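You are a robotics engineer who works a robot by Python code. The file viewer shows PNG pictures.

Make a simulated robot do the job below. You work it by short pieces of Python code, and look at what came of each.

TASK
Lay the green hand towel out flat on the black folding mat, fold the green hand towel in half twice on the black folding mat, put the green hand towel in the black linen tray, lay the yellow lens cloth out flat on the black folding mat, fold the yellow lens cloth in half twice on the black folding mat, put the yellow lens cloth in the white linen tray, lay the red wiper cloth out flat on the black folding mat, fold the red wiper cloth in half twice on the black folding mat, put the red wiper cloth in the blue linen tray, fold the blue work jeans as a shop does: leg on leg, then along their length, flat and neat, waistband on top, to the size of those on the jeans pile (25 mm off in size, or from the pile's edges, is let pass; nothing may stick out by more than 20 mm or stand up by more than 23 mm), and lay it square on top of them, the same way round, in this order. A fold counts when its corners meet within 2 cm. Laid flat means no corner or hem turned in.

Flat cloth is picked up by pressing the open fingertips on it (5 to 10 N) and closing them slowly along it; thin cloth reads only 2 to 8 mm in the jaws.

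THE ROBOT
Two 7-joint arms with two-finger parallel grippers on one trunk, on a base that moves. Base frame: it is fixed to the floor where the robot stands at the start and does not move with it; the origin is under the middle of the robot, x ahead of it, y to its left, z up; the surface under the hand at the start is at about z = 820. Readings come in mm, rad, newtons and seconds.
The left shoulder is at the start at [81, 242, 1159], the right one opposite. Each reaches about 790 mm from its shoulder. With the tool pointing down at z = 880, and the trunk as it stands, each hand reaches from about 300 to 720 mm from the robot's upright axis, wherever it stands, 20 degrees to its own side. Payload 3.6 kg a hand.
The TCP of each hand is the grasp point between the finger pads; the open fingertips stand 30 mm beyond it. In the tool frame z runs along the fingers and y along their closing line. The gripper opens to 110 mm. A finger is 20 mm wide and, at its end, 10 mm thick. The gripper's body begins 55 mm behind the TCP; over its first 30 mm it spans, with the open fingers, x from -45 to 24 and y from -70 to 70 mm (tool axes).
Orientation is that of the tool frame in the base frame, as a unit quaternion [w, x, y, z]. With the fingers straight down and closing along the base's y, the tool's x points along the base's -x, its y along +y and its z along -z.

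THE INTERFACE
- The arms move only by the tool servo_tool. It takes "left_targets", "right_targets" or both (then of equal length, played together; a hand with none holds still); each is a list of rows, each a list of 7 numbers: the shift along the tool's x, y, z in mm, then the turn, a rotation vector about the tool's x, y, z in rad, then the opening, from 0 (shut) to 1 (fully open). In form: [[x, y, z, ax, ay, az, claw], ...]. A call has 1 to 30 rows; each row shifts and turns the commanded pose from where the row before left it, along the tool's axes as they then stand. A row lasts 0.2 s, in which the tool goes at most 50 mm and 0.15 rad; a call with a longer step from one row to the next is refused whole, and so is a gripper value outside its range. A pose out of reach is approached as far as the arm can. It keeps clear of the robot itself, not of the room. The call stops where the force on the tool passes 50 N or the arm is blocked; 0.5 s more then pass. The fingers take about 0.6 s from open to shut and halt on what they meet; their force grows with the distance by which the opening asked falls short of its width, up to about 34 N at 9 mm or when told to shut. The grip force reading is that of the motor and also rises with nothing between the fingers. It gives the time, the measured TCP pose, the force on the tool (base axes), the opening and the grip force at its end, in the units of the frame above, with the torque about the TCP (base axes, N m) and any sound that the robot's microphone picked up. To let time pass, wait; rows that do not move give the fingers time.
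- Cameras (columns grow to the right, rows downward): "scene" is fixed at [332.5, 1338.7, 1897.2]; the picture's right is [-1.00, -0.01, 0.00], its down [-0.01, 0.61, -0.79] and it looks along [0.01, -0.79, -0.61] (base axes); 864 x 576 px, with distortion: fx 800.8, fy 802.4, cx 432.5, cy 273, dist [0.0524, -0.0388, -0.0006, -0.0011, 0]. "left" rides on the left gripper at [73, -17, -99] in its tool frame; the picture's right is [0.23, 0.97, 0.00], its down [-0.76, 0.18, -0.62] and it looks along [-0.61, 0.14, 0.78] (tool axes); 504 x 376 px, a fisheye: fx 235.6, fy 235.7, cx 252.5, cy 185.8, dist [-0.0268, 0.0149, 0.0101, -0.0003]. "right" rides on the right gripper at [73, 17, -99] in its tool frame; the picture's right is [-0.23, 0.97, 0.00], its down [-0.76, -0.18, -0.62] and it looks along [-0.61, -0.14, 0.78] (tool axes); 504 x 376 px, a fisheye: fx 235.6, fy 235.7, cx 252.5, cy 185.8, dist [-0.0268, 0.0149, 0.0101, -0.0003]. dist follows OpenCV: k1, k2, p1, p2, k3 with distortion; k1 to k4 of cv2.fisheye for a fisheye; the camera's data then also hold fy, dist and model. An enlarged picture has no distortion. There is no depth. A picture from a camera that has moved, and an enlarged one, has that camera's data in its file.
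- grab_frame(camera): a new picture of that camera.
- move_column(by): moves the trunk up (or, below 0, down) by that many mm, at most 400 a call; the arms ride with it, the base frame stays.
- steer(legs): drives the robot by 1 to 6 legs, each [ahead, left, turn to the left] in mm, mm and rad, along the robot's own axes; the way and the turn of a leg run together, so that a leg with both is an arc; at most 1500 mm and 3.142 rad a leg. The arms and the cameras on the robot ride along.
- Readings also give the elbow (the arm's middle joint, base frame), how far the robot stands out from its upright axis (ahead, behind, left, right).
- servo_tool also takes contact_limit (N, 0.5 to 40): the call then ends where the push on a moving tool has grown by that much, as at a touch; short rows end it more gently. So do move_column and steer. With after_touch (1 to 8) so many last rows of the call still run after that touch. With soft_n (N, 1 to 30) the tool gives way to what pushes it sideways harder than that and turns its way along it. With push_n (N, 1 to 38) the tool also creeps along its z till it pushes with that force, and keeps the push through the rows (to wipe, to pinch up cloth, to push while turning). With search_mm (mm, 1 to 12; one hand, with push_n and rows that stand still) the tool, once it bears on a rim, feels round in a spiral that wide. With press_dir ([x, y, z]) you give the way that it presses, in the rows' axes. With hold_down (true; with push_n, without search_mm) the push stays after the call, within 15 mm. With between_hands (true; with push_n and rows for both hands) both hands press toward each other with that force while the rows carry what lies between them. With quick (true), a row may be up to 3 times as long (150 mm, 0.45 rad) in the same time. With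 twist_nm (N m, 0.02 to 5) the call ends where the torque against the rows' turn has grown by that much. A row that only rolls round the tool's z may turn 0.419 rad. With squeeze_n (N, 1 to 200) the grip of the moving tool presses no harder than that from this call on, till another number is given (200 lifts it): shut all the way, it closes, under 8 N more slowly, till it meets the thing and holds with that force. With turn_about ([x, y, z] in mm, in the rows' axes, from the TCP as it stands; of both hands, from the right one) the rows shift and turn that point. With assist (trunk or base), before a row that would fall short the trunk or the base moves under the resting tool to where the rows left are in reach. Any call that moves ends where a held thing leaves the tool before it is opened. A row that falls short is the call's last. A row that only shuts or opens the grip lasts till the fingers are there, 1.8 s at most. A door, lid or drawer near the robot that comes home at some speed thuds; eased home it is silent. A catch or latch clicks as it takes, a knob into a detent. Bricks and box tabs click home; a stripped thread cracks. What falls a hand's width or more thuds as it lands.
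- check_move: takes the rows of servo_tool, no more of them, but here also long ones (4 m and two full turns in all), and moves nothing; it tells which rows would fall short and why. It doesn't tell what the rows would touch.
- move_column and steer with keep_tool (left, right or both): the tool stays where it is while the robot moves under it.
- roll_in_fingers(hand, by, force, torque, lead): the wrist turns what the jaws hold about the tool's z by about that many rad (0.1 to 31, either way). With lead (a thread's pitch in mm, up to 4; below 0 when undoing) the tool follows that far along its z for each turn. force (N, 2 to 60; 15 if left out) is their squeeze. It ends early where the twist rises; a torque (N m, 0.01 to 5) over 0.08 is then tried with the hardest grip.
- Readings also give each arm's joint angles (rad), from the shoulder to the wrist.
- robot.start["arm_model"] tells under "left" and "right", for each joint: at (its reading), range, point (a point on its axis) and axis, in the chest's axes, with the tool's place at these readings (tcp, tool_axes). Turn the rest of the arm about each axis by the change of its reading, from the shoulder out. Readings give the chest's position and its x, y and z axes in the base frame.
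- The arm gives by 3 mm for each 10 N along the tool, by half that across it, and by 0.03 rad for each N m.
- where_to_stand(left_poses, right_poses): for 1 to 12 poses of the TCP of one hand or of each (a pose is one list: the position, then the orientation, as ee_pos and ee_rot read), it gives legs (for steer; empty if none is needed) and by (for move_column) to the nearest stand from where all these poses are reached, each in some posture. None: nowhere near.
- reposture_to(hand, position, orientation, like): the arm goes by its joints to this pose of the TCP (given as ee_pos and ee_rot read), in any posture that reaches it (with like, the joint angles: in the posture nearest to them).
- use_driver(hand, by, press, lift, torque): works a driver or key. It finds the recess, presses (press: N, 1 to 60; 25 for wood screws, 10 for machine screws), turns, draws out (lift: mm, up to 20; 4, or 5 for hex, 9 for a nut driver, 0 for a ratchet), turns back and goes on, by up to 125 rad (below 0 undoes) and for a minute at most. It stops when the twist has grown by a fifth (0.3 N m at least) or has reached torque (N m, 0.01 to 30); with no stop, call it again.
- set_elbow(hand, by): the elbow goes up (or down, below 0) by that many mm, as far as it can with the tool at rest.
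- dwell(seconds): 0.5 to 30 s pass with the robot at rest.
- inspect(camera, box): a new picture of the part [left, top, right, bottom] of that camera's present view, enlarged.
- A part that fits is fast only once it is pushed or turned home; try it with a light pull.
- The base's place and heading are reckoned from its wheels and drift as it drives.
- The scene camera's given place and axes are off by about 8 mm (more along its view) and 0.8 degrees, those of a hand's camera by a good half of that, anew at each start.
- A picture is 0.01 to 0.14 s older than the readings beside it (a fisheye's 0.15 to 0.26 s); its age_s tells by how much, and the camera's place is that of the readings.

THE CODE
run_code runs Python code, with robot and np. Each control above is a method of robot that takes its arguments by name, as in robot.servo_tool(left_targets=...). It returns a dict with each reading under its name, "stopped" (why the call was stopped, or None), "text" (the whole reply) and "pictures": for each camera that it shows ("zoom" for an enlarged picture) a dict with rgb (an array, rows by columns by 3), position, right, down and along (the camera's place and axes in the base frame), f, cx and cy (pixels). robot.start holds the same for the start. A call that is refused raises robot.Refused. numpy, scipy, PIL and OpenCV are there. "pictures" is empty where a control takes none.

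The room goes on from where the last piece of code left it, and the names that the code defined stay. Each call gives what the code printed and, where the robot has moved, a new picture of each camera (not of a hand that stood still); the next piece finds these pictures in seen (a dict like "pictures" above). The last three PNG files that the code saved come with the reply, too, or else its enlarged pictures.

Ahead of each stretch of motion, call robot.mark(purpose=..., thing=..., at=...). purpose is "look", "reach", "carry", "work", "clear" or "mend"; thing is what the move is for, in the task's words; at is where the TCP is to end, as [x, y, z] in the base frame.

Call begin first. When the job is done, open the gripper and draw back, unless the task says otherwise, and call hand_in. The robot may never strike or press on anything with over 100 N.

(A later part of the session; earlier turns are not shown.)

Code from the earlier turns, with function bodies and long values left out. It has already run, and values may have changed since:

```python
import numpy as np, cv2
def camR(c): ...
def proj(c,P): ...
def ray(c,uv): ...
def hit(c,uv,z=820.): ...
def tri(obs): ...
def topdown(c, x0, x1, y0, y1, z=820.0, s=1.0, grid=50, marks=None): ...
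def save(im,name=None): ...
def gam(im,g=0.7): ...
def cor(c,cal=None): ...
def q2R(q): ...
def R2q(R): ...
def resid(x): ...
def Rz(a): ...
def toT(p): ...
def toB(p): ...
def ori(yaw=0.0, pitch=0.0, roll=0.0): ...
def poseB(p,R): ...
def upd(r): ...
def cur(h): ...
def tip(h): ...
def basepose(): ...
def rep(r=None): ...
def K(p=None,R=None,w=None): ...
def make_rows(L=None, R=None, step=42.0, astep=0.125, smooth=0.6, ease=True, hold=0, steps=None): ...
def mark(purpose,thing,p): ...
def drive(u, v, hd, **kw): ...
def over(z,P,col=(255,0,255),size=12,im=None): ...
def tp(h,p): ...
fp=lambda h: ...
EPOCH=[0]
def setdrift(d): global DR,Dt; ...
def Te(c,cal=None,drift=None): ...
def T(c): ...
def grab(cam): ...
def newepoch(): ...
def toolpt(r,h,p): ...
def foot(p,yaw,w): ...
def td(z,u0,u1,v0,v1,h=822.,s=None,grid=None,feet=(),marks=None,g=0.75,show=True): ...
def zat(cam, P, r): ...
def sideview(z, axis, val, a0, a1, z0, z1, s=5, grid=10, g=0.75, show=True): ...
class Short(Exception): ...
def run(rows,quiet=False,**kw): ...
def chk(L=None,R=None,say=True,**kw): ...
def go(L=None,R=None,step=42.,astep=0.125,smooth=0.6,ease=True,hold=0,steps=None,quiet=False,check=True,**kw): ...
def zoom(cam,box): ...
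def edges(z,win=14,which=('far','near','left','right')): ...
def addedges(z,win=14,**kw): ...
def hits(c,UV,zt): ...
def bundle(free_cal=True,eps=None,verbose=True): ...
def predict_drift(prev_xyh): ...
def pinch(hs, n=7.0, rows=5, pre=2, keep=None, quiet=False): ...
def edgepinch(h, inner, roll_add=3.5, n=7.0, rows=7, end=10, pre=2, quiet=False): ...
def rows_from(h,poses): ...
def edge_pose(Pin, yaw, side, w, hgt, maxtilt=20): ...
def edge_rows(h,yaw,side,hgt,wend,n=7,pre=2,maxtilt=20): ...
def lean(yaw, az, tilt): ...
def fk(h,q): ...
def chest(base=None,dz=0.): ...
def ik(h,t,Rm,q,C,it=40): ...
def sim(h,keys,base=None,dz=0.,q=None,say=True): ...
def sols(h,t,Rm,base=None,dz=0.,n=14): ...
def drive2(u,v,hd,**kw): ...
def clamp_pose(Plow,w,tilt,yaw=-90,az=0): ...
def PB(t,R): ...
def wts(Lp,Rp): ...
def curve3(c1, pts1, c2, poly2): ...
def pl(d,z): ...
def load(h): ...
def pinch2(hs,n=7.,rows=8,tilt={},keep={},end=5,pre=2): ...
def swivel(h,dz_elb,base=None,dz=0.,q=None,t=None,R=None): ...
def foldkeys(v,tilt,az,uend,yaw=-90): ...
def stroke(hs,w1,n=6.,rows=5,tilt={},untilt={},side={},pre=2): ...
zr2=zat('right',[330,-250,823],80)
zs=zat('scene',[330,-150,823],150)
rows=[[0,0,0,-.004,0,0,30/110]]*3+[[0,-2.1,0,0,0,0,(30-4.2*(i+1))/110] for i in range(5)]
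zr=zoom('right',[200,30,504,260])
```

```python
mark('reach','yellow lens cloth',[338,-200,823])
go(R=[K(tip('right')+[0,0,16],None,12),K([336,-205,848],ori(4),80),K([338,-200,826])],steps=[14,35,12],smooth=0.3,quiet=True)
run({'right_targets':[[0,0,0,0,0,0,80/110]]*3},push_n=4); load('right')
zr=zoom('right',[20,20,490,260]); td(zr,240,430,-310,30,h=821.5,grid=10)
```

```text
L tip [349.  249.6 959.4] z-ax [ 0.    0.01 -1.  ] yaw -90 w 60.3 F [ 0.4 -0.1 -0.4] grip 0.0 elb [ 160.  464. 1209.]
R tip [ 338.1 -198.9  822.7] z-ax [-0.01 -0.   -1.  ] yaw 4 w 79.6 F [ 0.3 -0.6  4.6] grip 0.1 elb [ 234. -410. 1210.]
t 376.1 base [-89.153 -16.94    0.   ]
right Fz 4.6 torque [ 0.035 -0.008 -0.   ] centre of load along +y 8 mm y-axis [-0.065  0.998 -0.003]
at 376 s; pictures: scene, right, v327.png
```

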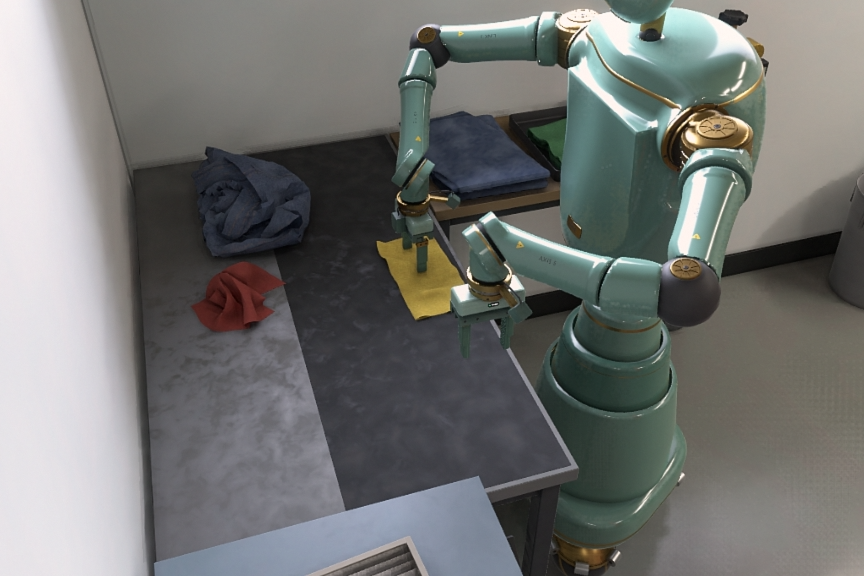

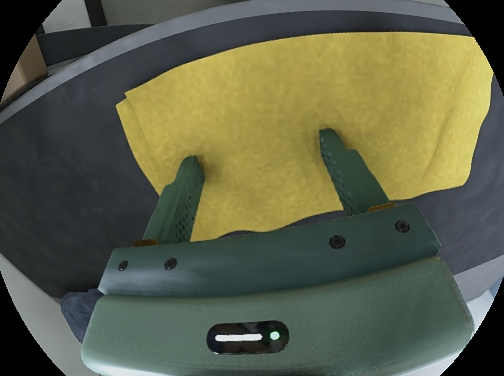

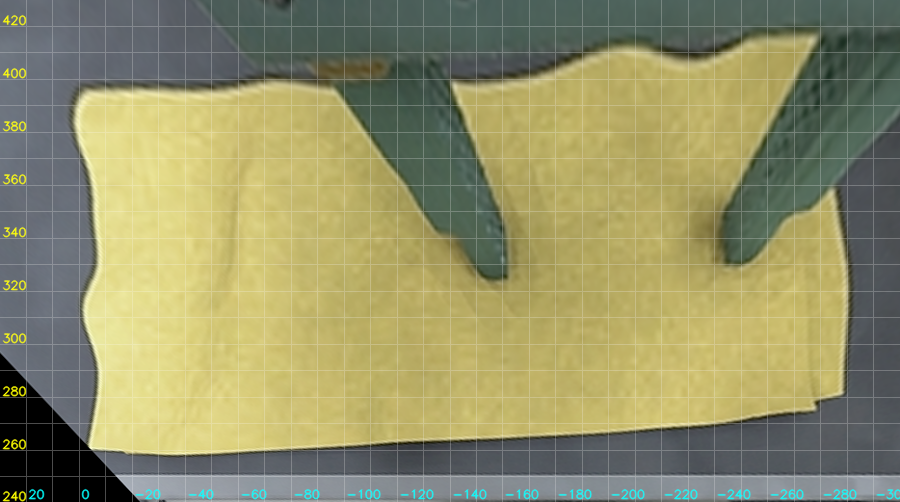

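```python
z0=tip('right')[2]
mark('work','yellow lens cloth',[303,-200,z0])
keys=[K([362,-200,z0],ori(-42)),K([350,-200,z0],ori(-90)),K([303,-200,z0],ori(-90))]
print(chk(R=keys,say=False))
go(R=keys,step=14,astep=0.11,push_n=4)
zr=zoom('right',[20,20,490,260]); td(zr,200,520,-300,-100,h=821.5,grid=20)
zs=zat('scene',[350,-200,823],150); save(gam(zs['rgb']))
```

```text
every row is in reach
L tip [349.  249.5 959.6] z-ax [ 0.    0.01 -1.  ] yaw -90 w 60.3 F [0.2 0.7 0.4] grip 0.0 elb [ 160.  464. 1209.]
R tip [ 302.8 -200.9  822.1] z-ax [ 0.  0. -1.] yaw -90 w 79.6 F [0.2 0.  3.2] grip 0.1 elb [ 207. -440. 1170.]
t 380.4 base [-89.153 -16.94    0.   ]
at 381 s; pictures: scene, right, v328.png, v329.png
```

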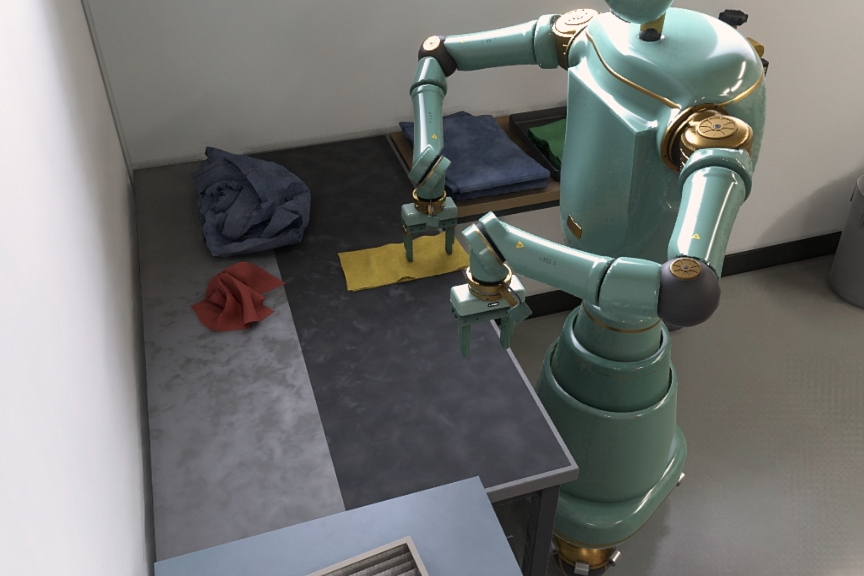

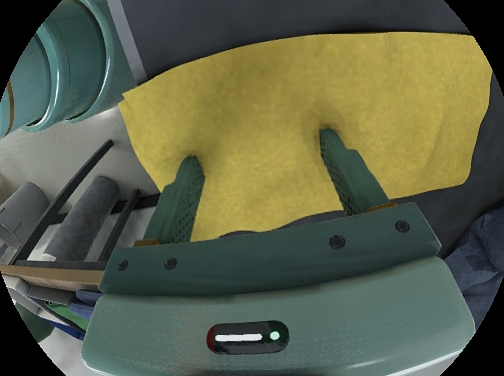

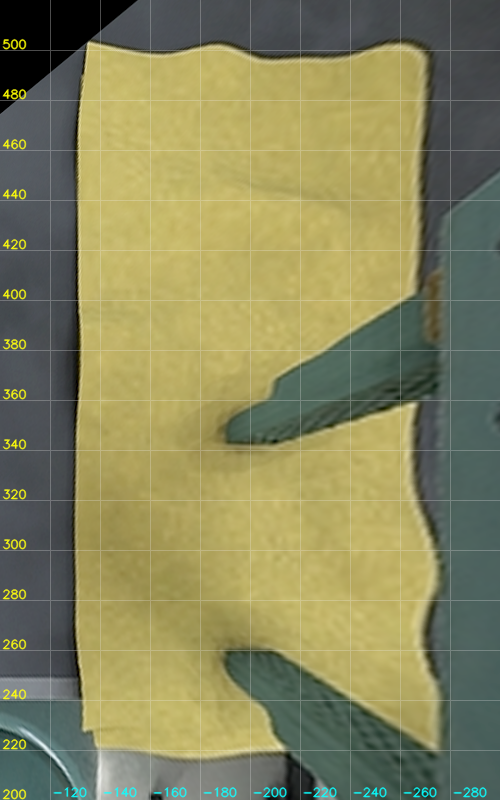

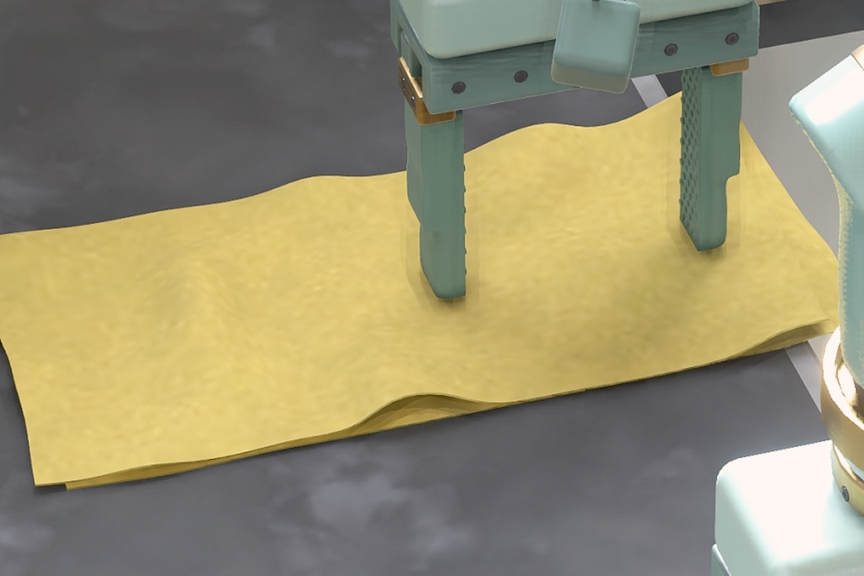

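```python
mark('reach','yellow lens cloth',[200,-200,830])
go(R=[K(tip('right')+[0,0,30]),K([310,-270,1060],ori(-15),40)],L=[K([340,255,965]),K([215,345,950],lean(-13,77,35),30)],steps=[25,42])
drive2(-270,0,-77)
print(addedges(zat('left',[253,-250,821],120)), addedges(zat('left',[630,-200,821],150)), addedges(zat('left',[450,-761,821],150)),addedges(zat('right',[300,-761,821],150)))
bundle(free_cal=False,eps=[EPOCH[0]]); rep()
```

```text
L tip [216.2 345.4 949.2] z-ax [ 0.13  0.56 -0.82] yaw -13 w 30.0 F [ 0.6  0.6 -0.5] grip 0.0 elb [ 122.  490. 1219.]
R tip [ 310.6 -269.5 1057.6] z-ax [ 0.  0. -1.] yaw -15 w 39.9 F [-0.5 -0.3  0.7] grip 0.0 elb [ 147. -503. 1323.]
t 384.2 base [-89.153 -16.94    0.   ]
L tip [ 139.3 -231.8  951. ] z-ax [ 0.57 -0.02 -0.82] yaw -92 w 30.0 F [ 0.2 -0.1 -0.1] grip 0.0 elb [ 264. -114. 1218.]
R tip [-446.7 -442.4 1057.8] z-ax [-0. -0. -1.] yaw -94 w 39.9 F [0.  0.  0.2] grip 0.1 elb [-706. -327. 1322.]
t 388.0 base [-279.538    3.257   -1.384]
predicted base [-279.993   -1.624   -1.333]
{'far': 0, 'near': 6, 'left': 0, 'right': 0} {'far': 16, 'near': 0, 'left': 0, 'right': 0} {'far': 0, 'near': 0, 'left': 0, 'right': 0} {'far': 0, 'near': 0, 'left': 0, 'right': 0}
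{6: array([-3.3733,  9.1506,  0.0282])} max res 0.73 rms 0.35
L tip [ 148.5 -217.1  951. ] z-ax [ 0.57 -0.   -0.82] yaw -90 w 30.0 F [ 0.2 -0.1 -0.1] grip 0.0 elb [ 268.  -95. 1218.]
R tip [-429.4 -449.  1057.8] z-ax [-0. -0. -1.] yaw -92 w 39.9 F [0.  0.  0.2] grip 0.1 elb [-693. -344. 1322.]
t 388.0 base [-278.69     2.423   -1.347]
at 388 s; pictures: scene, right, left, 937_zoom.png, 939_zoom.png, 941_zoom.png
```

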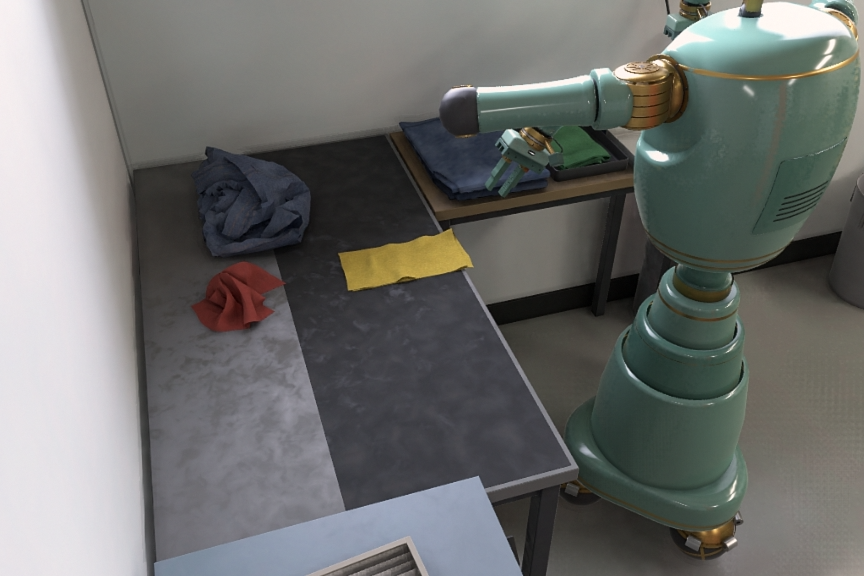

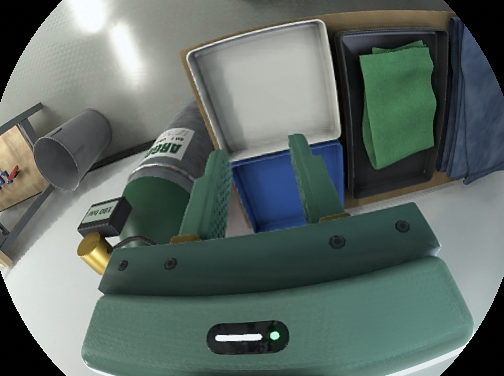

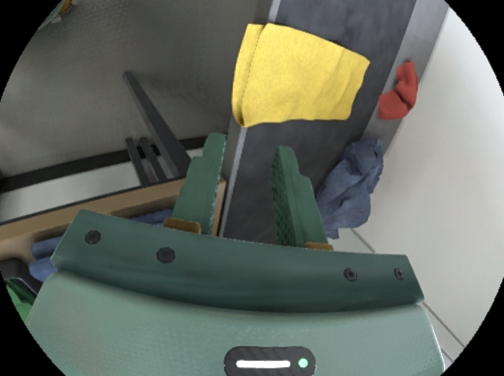

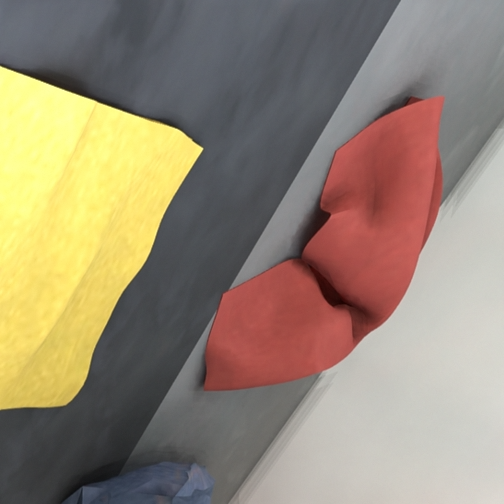

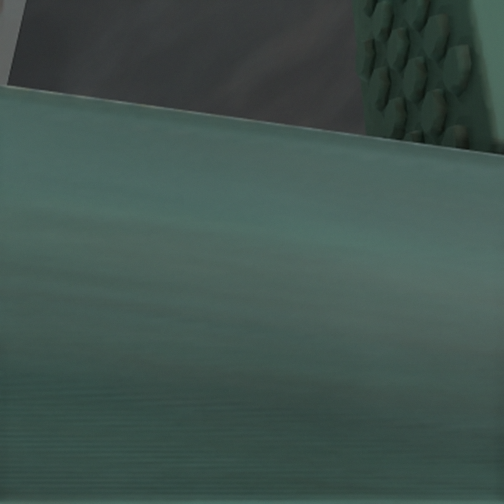

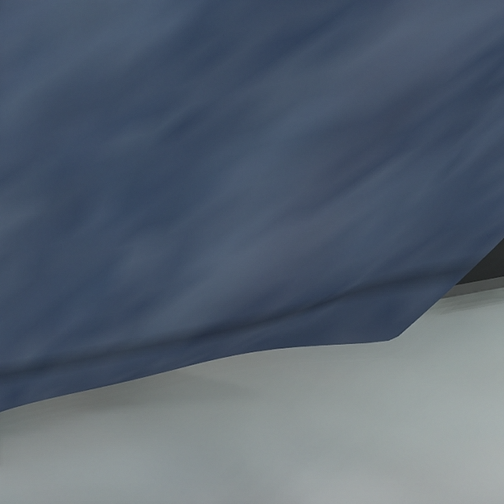

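```python
zl=zat('left',[250,-200,821],85); td(zl,200,330,-290,-110,h=822)
zs=zat('scene',[250,-200,821],85); td(zs,200,330,-290,-110,h=822)
save(gam(zs['rgb']))
```

```text
at 388 s; pictures: v330.png, v331.png, v332.png
```

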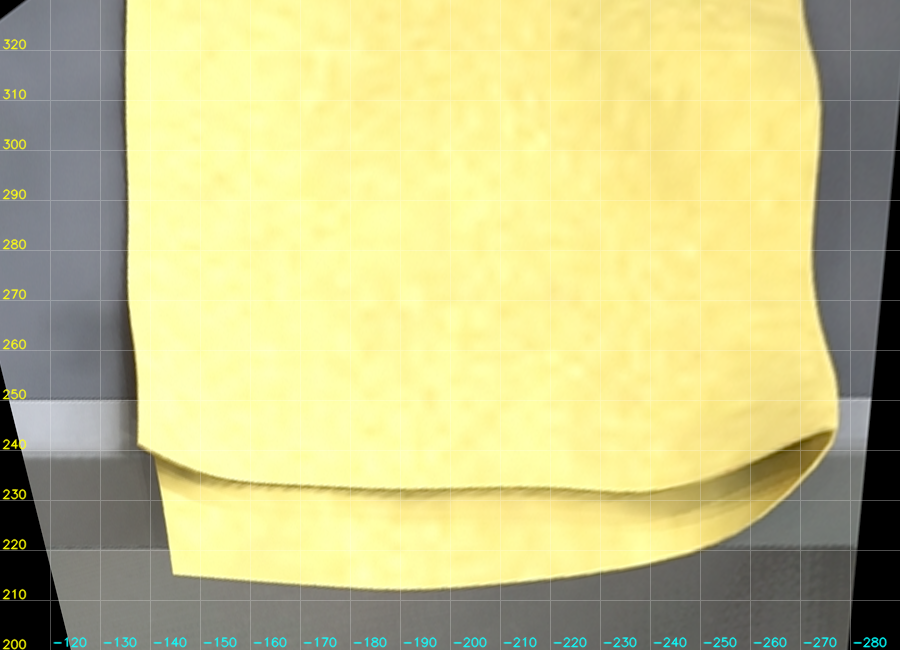

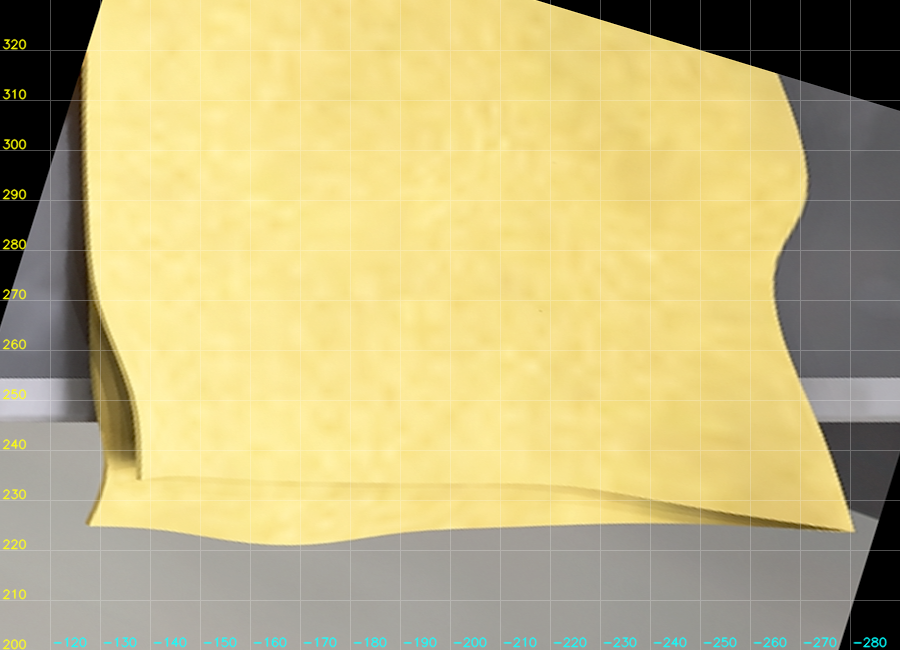

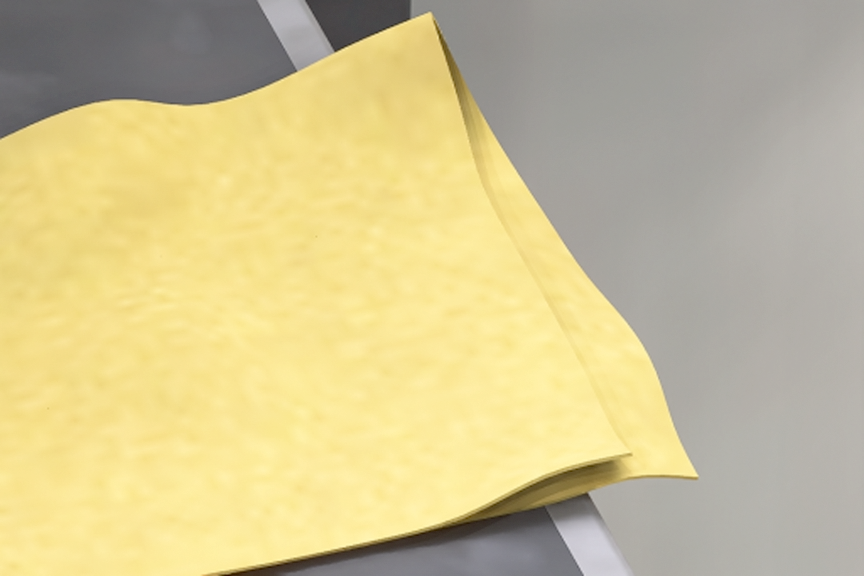

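```python
R55=lean(-90,0,55); up55=R55[:,1]; print(up55)
def upk(P,w,R=None):
    R=R55 if R is None else R
    return K(np.array(P,float)-R[:,1]*w/2,R,w)
def lok(P,w,R=None):
    R=R55 if R is None else R
    return K(np.array(P,float)+R[:,1]*w/2,R,w)
mark('reach','yellow lens cloth',[240,-194,822])
go(L=[upk([205,-194,850],50),upk([248,-194,838],50)],steps=[42,18],hold=2)
zl=zat('left',[240,-194,821],50); td(zl,200,300,-260,-120,h=821); save(gam(zl['rgb']))
zs=zat('scene',[240,-194,821],60); save(gam(zs['rgb']))
print([proj(T(zs),tip('left')+cur('left')[1]@[10,sy,0]).round(0) for sy in (25,-25)])
```

```text
[0.5736 0.     0.8192]
L tip [ 234.6 -195.7  816.9] z-ax [ 0.82 -0.   -0.57] yaw -90 w 50.0 F [ 0.  -0.2  0.6] grip 0.0 elb [ 245. -109. 1144.]
R tip [-429.4 -448.9 1057.9] z-ax [-0. -0. -1.] yaw -92 w 39.9 F [ 0.3  0.1 -0.1] grip 0.2 elb [-693. -344. 1322.]
t 389.9 base [-278.624    2.298   -1.345]
[array([398., 236.]), array([575., 424.])]
at 390 s; pictures: scene, left, v333.png, v334.png, v335.png
```

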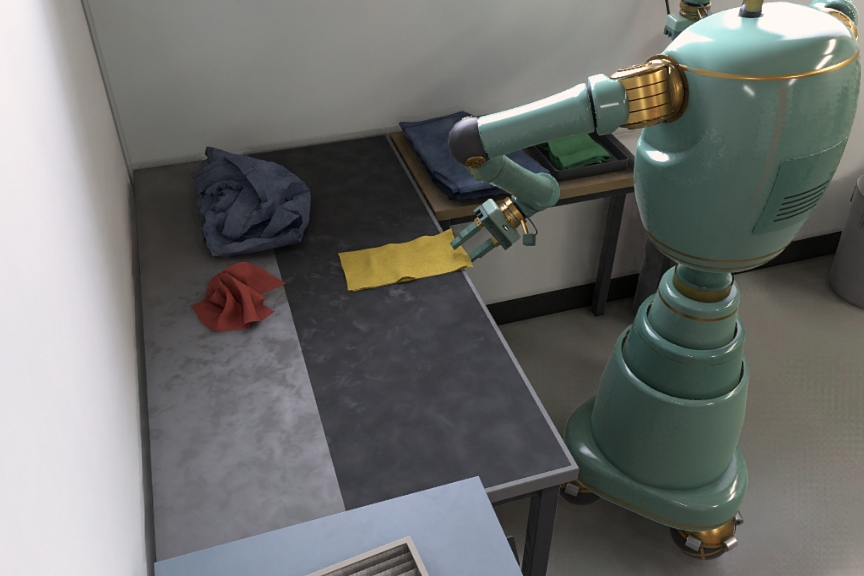

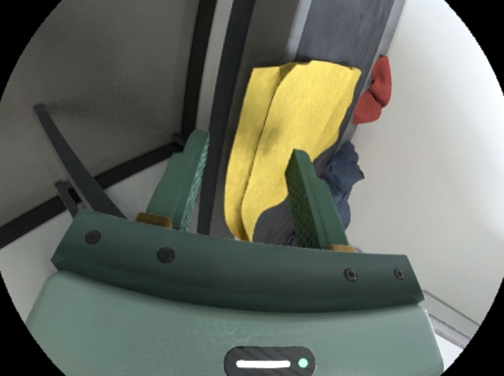

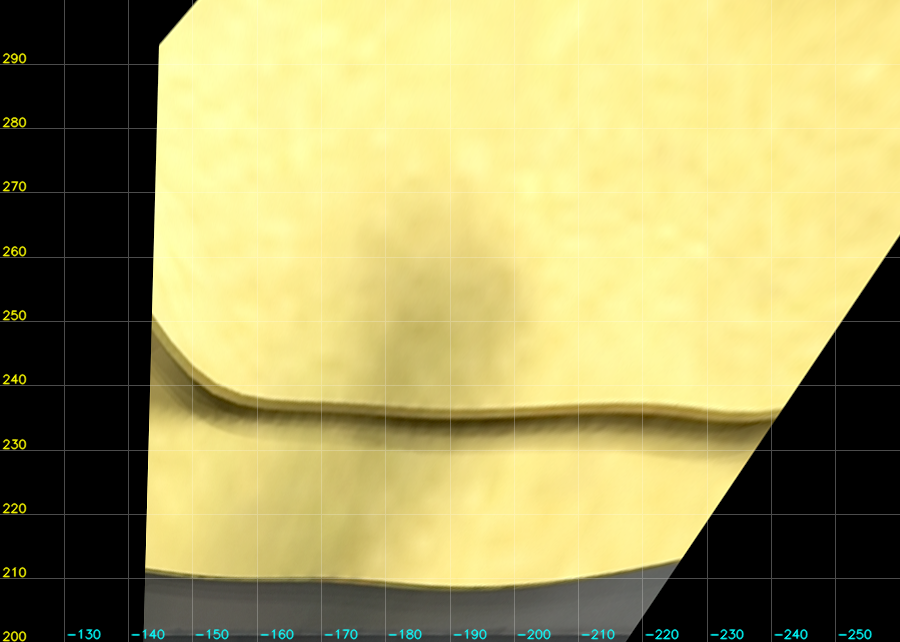

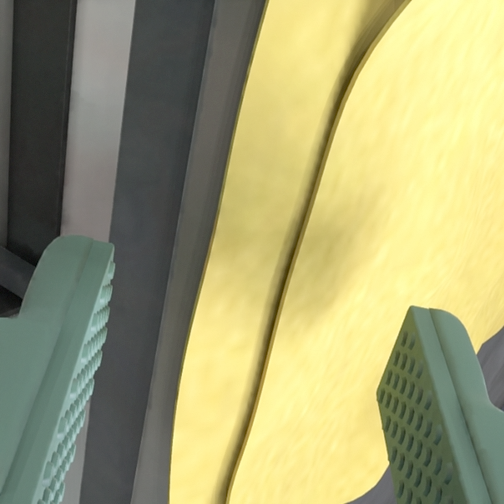

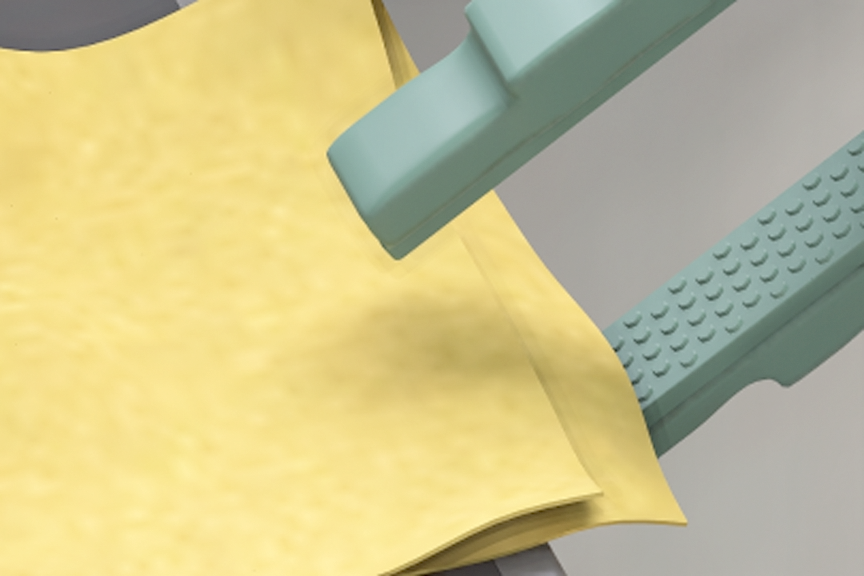

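```python
mark('work','yellow lens cloth',[240,-196,823])
go(L=[upk([259,-196,832],50),upk([261,-196,825],50)],step=12,smooth=0.3,quiet=True)
pd=list(map(float,cur('left')[1].T@np.array([0,0,-1.])))
d=cur('left')[1].T@np.array([-13/3,0,0])
run({'left_targets':[[0,0,0,0,0,0,50/110]]*3+[[*map(float,d),0,0,0,50/110]]*3},push_n=2.5,press_dir=pd)
print('upper pad edge',(tip('left')+cur('left')[1][:,1]*25).round(1))
zs=zat('scene',[240,-194,821],60); save(gam(zs['rgb']))
zl=zat('left',[240,-194,821],50); save(gam(zl['rgb']))
```

```text
L tip [ 232.6 -194.9  801.2] z-ax [ 0.82  0.01 -0.58] yaw -90 w 50.3 F [0.6 0.2 0.4] grip 0.3 elb [ 241. -103. 1129.]
R tip [-429.4 -448.9 1058. ] z-ax [-0. -0. -1.] yaw -92 w 39.9 F [-0.1 -0.1 -0.4] grip 0.0 elb [-693. -344. 1322.]
t 392.5 base [-278.624    2.298   -1.345]
upper pad edge [ 246.9 -194.8  821.7]
at 393 s; pictures: scene, left, v336.png, v337.png
```

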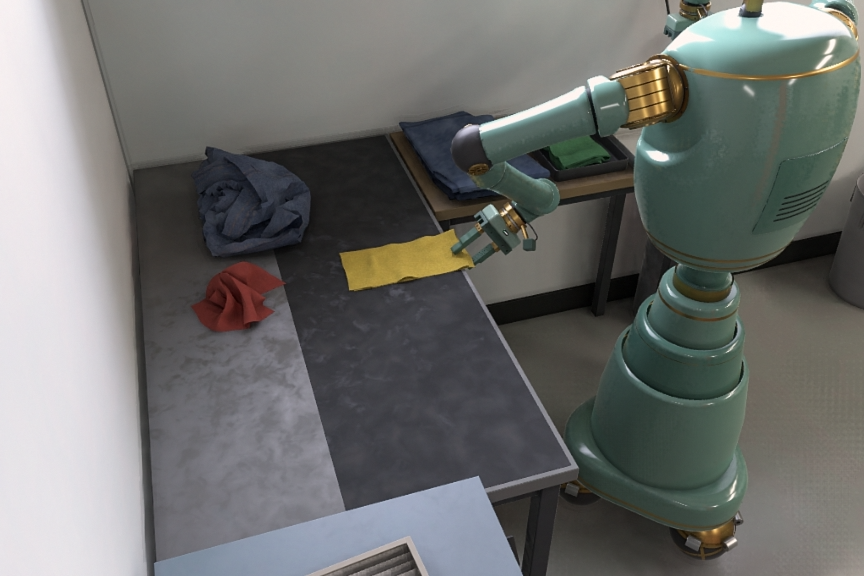

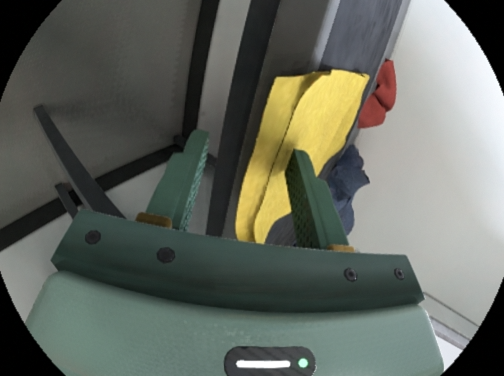

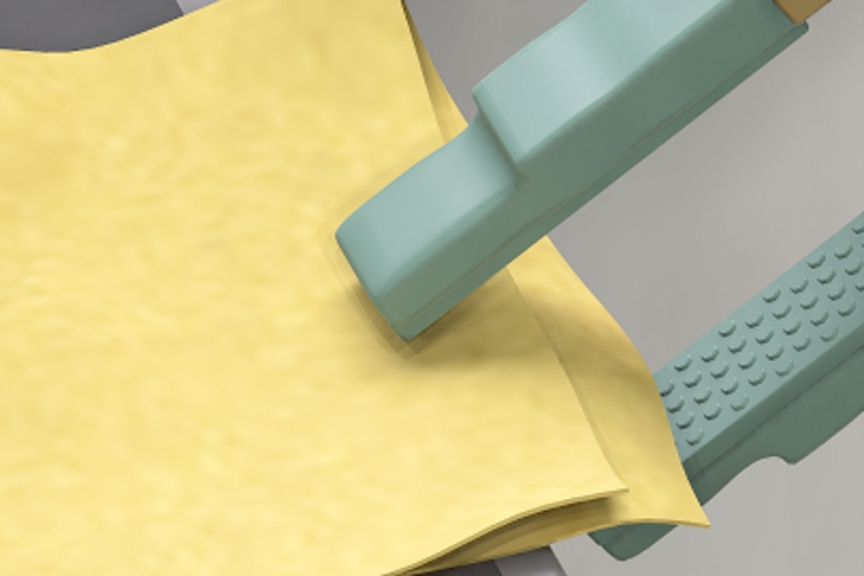

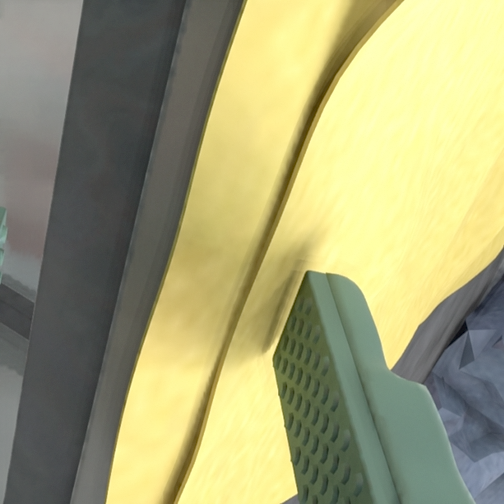

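```python
go(L=[upk([245,-195,824],34),upk([244.5,-195,825],16),upk([245,-195,826],0)],step=8,smooth=0,ease=False,hold=2)
zs=zat('scene',[240,-194,821],60); save(gam(zs['rgb']))
zl=zat('left',[240,-194,825],45); save(gam(zl['rgb']))
```

```text
L tip [ 244.5 -195.9  827.3] z-ax [ 0.82 -0.   -0.57] yaw -90 w 2.6 F [-0.9  0.1  3.3] grip 34.1 elb [ 255.  -94. 1144.]
R tip [-429.7 -448.9 1057.9] z-ax [-0. -0. -1.] yaw -92 w 39.9 F [ 0.  -0.2  0.7] grip 0.1 elb [-693. -344. 1322.]
t 393.9 base [-278.624    2.298   -1.345]
at 394 s; pictures: scene, left, v338.png, v339.png
```

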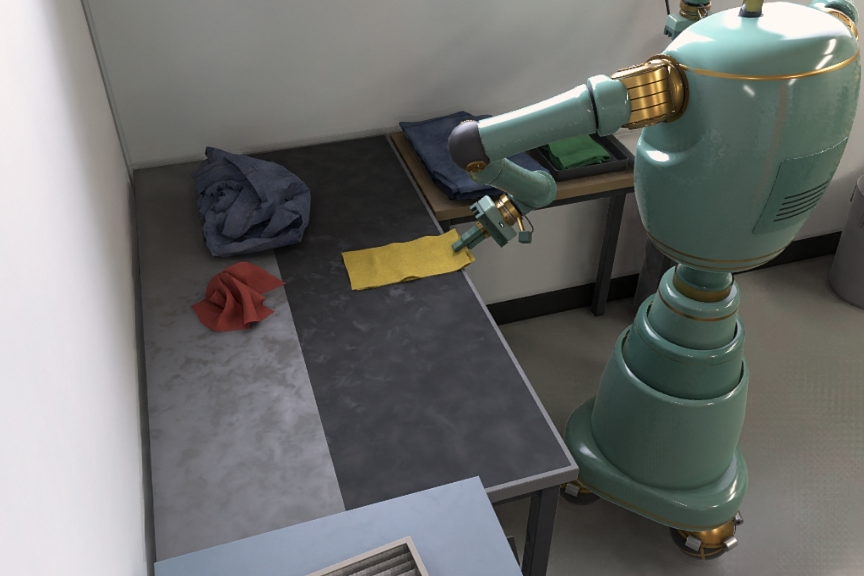

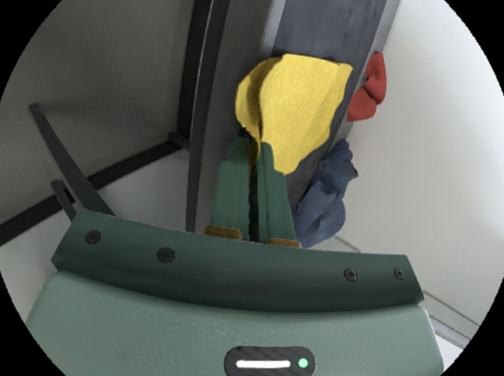

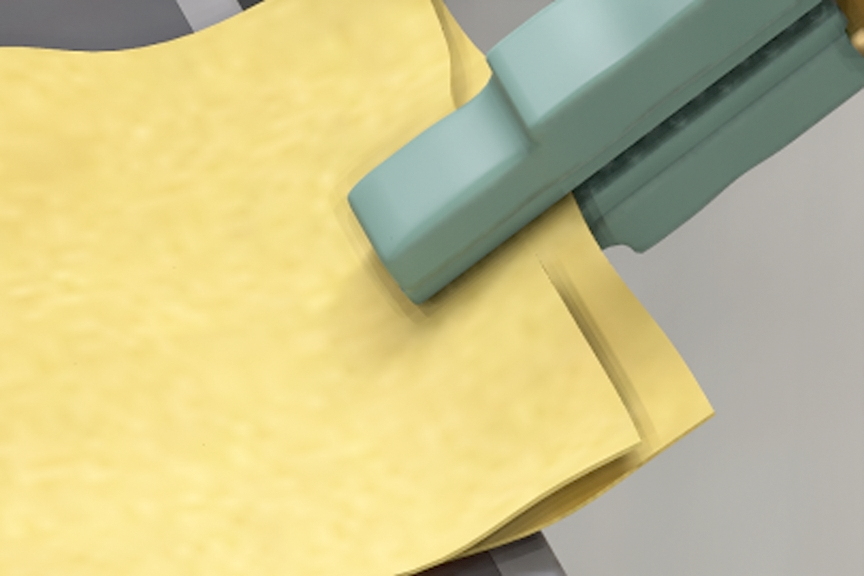

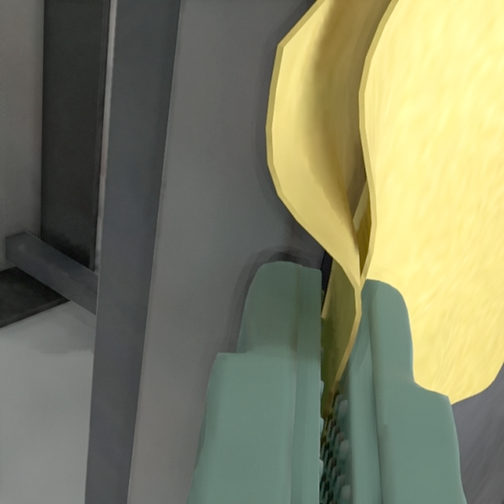

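```python
mark('work','yellow lens cloth',[255,-195,1095])
go(L=[K([244,-195,850]),K([285,-195,970],lean(-90,0,40)),K([280,-195,1070],lean(-90,0,28)),K([258,-195,1098],lean(-90,0,25))],step=28,hold=5)
zs=zat('scene',[265,-195,930],150); save(gam(zs['rgb']))
zs2=zat('scene',[265,-195,860],75); save(gam(zs2['rgb']))
zl=zoom('left',[150,30,370,250]); save(gam(zl['rgb']))
```

```text
L tip [ 260.4 -193.4 1097.3] z-ax [ 0.42 -0.   -0.91] yaw -90 w 2.1 F [ 0.3 -0.2  0.9] grip 33.7 elb [ 282.   71. 1257.]
R tip [-429.3 -448.9 1058. ] z-ax [-0. -0. -1.] yaw -92 w 39.9 F [ 0.9  0.  -0.4] grip 0.1 elb [-693. -344. 1322.]
t 397.4 base [-278.624    2.298   -1.345]
at 398 s; pictures: scene, left, v340.png, v341.png, v342.png
```

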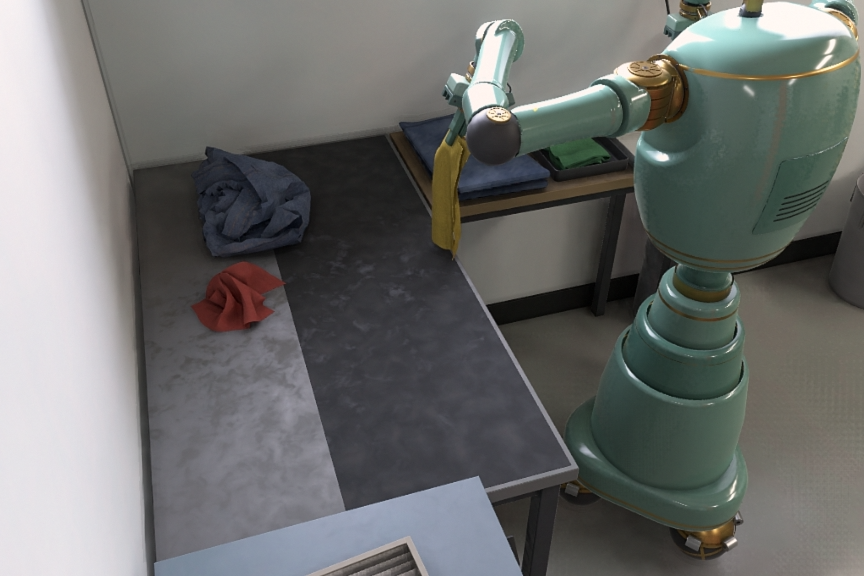

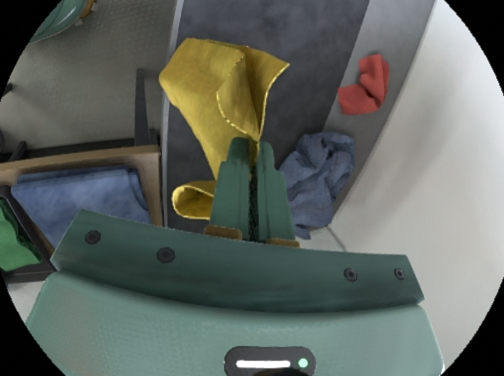

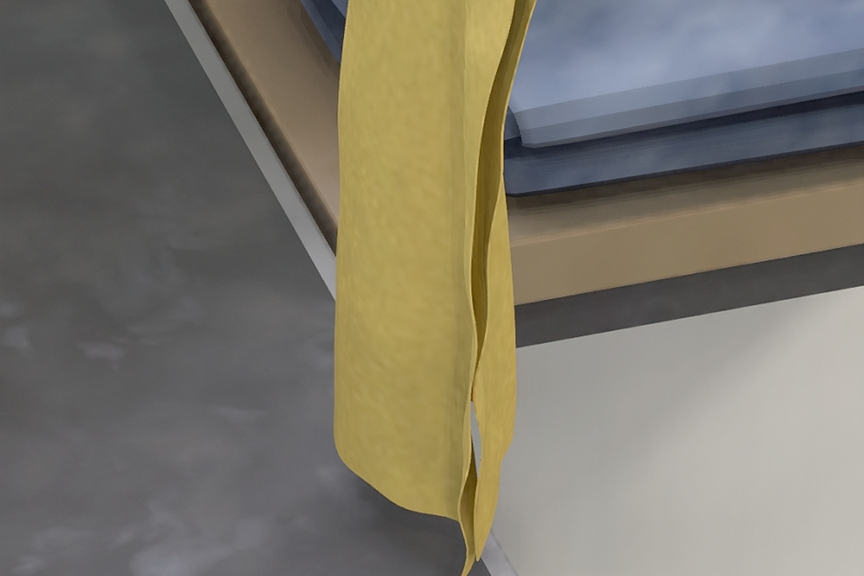

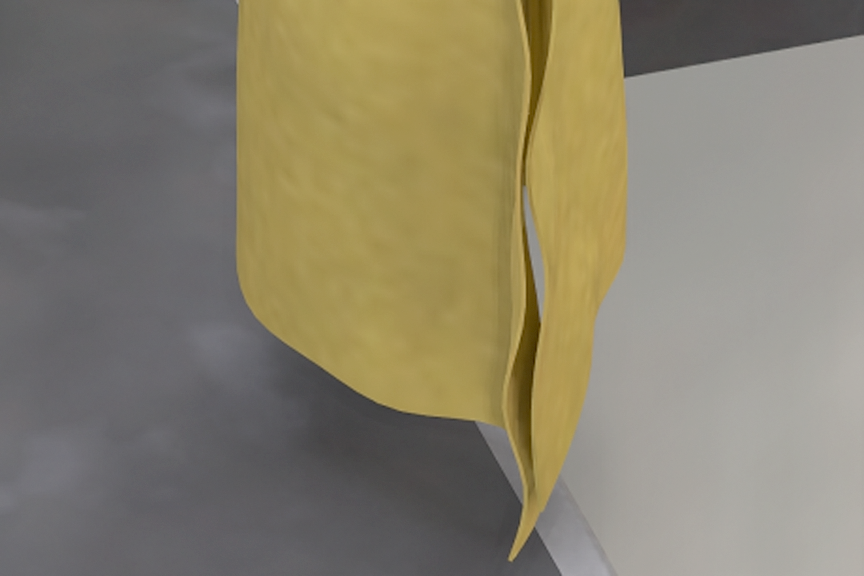

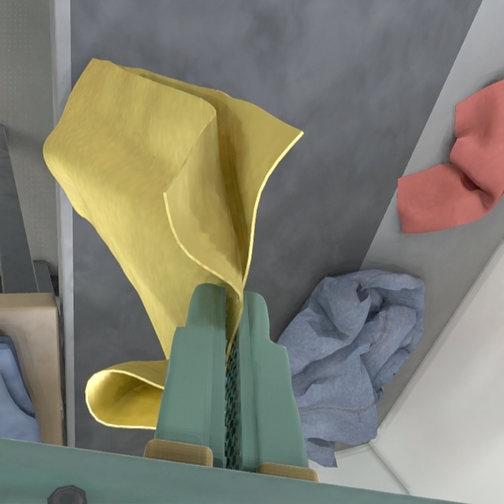

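```python
mark('work','yellow lens cloth',[405,-195,945])
go(L=[K([258,-195,1084]),K([295,-195,1058],lean(-90,0,28)),K([360,-195,995],lean(-90,0,32)),K([408,-195,945],lean(-90,0,35))],step=18,smooth=0.4,hold=2)
zs=zat('scene',[330,-195,870],120); save(gam(zs['rgb'])); td(zs,230,450,-300,-90,h=822)
zl=zoom('left',[60,0,370,280]); save(gam(zl['rgb']))
```

```text
L tip [ 406.7 -195.9  944.4] z-ax [ 0.57  0.   -0.82] yaw -90 w 2.1 F [-0.3  0.1 -0.2] grip 34.1 elb [ 280.   71. 1242.]
R tip [-429.3 -448.9 1058. ] z-ax [-0. -0. -1.] yaw -92 w 39.9 F [ 0.9 -0.   0.6] grip 0.1 elb [-695. -343. 1319.]
t 401.7 base [-278.624    2.298   -1.345]
at 402 s; pictures: scene, left, v343.png, v344.png, v345.png
```

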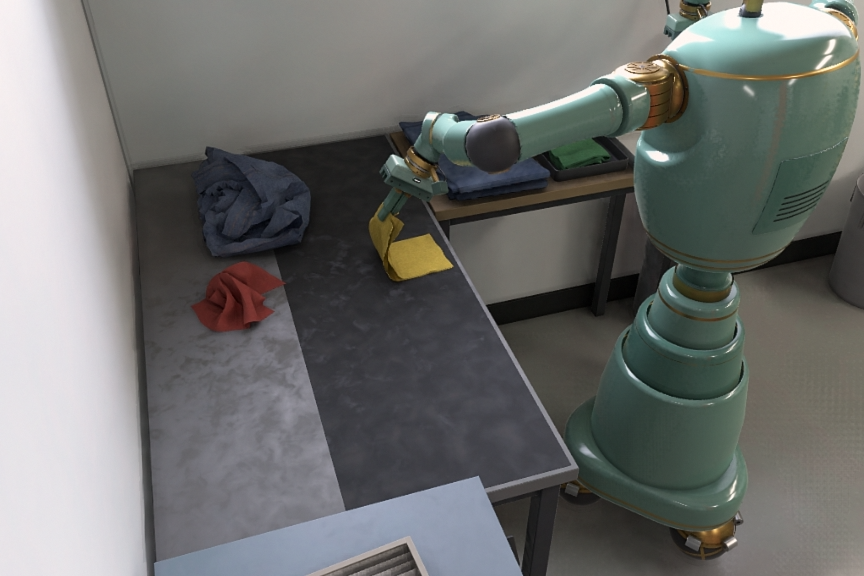

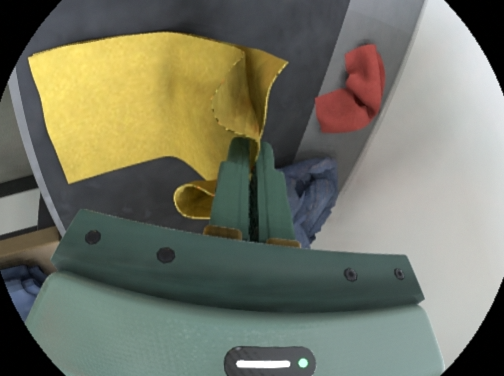

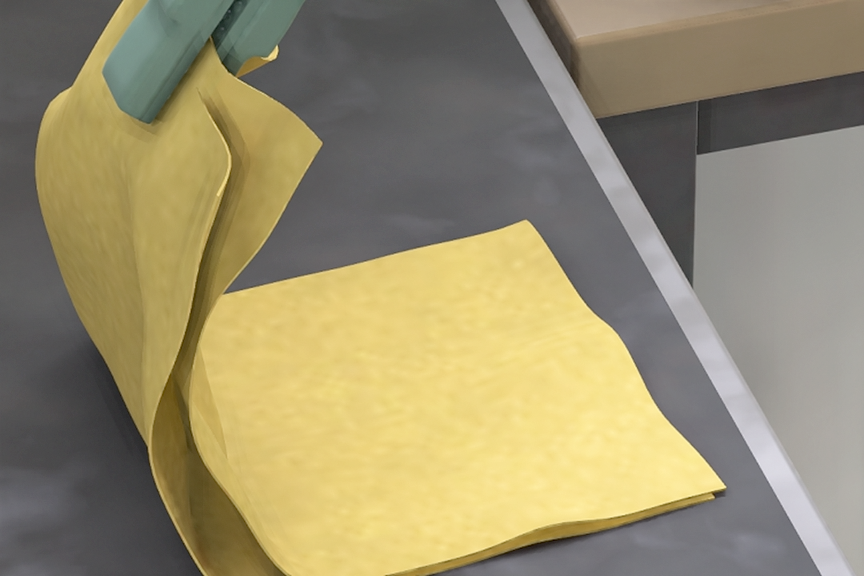

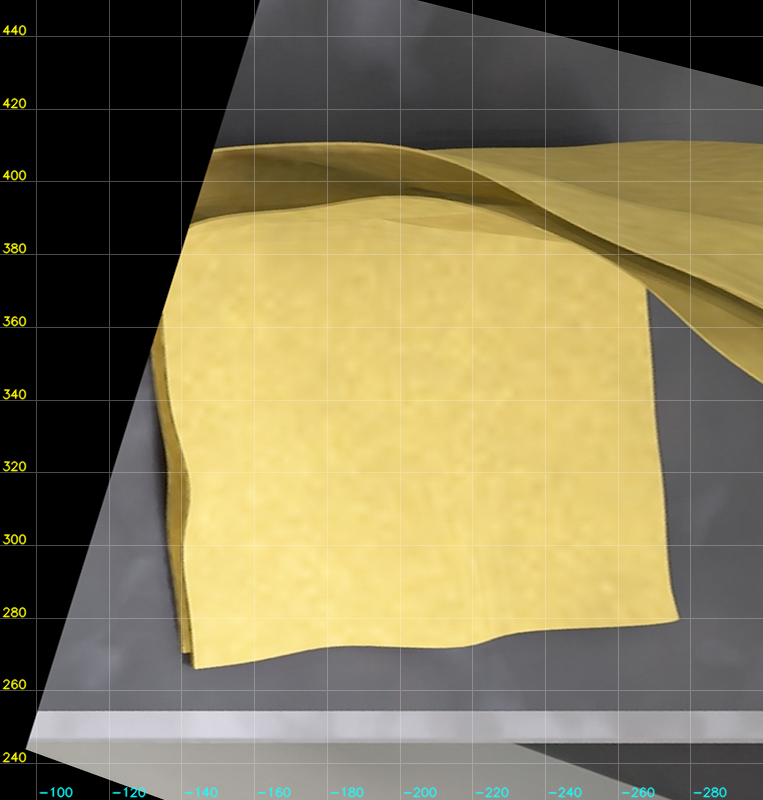

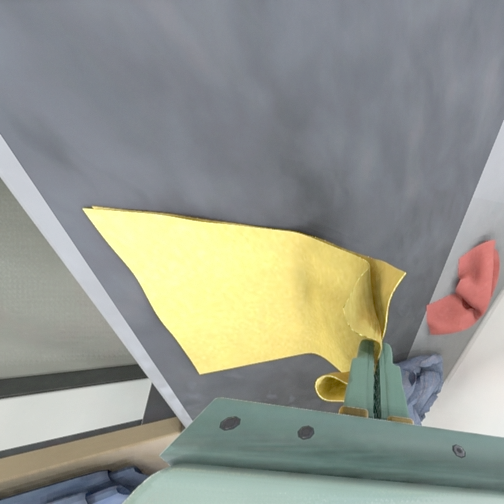

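```python
Rf=lambda t:lean(-85,5,t)
mark('work','yellow lens cloth',[299,-208,838])
go(L=[K([372,-200,928],Rf(45)),K([330,-205,898],Rf(54)),K([303,-208,865],Rf(58)),K([299,-208,845],Rf(58))],step=15,smooth=0.4,hold=2)
zs=zat('scene',[330,-195,840],100); save(gam(zs['rgb'])); td(zs,230,450,-300,-90,h=824)
zl=zoom('left',[120,20,400,280]); save(gam(zl['rgb']))
```

```text
L tip [ 300.7 -207.1  844.6] z-ax [ 0.85  0.07 -0.53] yaw -85 w 2.1 F [-0.2 -0.  -0.1] grip 34.2 elb [ 262.  -88. 1171.]
R tip [-429.3 -449.  1058. ] z-ax [-0. -0. -1.] yaw -92 w 39.9 F [ 0.4 -0.6  0. ] grip 0.1 elb [-695. -343. 1319.]
t 404.6 base [-278.624    2.298   -1.345]
at 405 s; pictures: scene, left, v346.png, v347.png, v348.png
```

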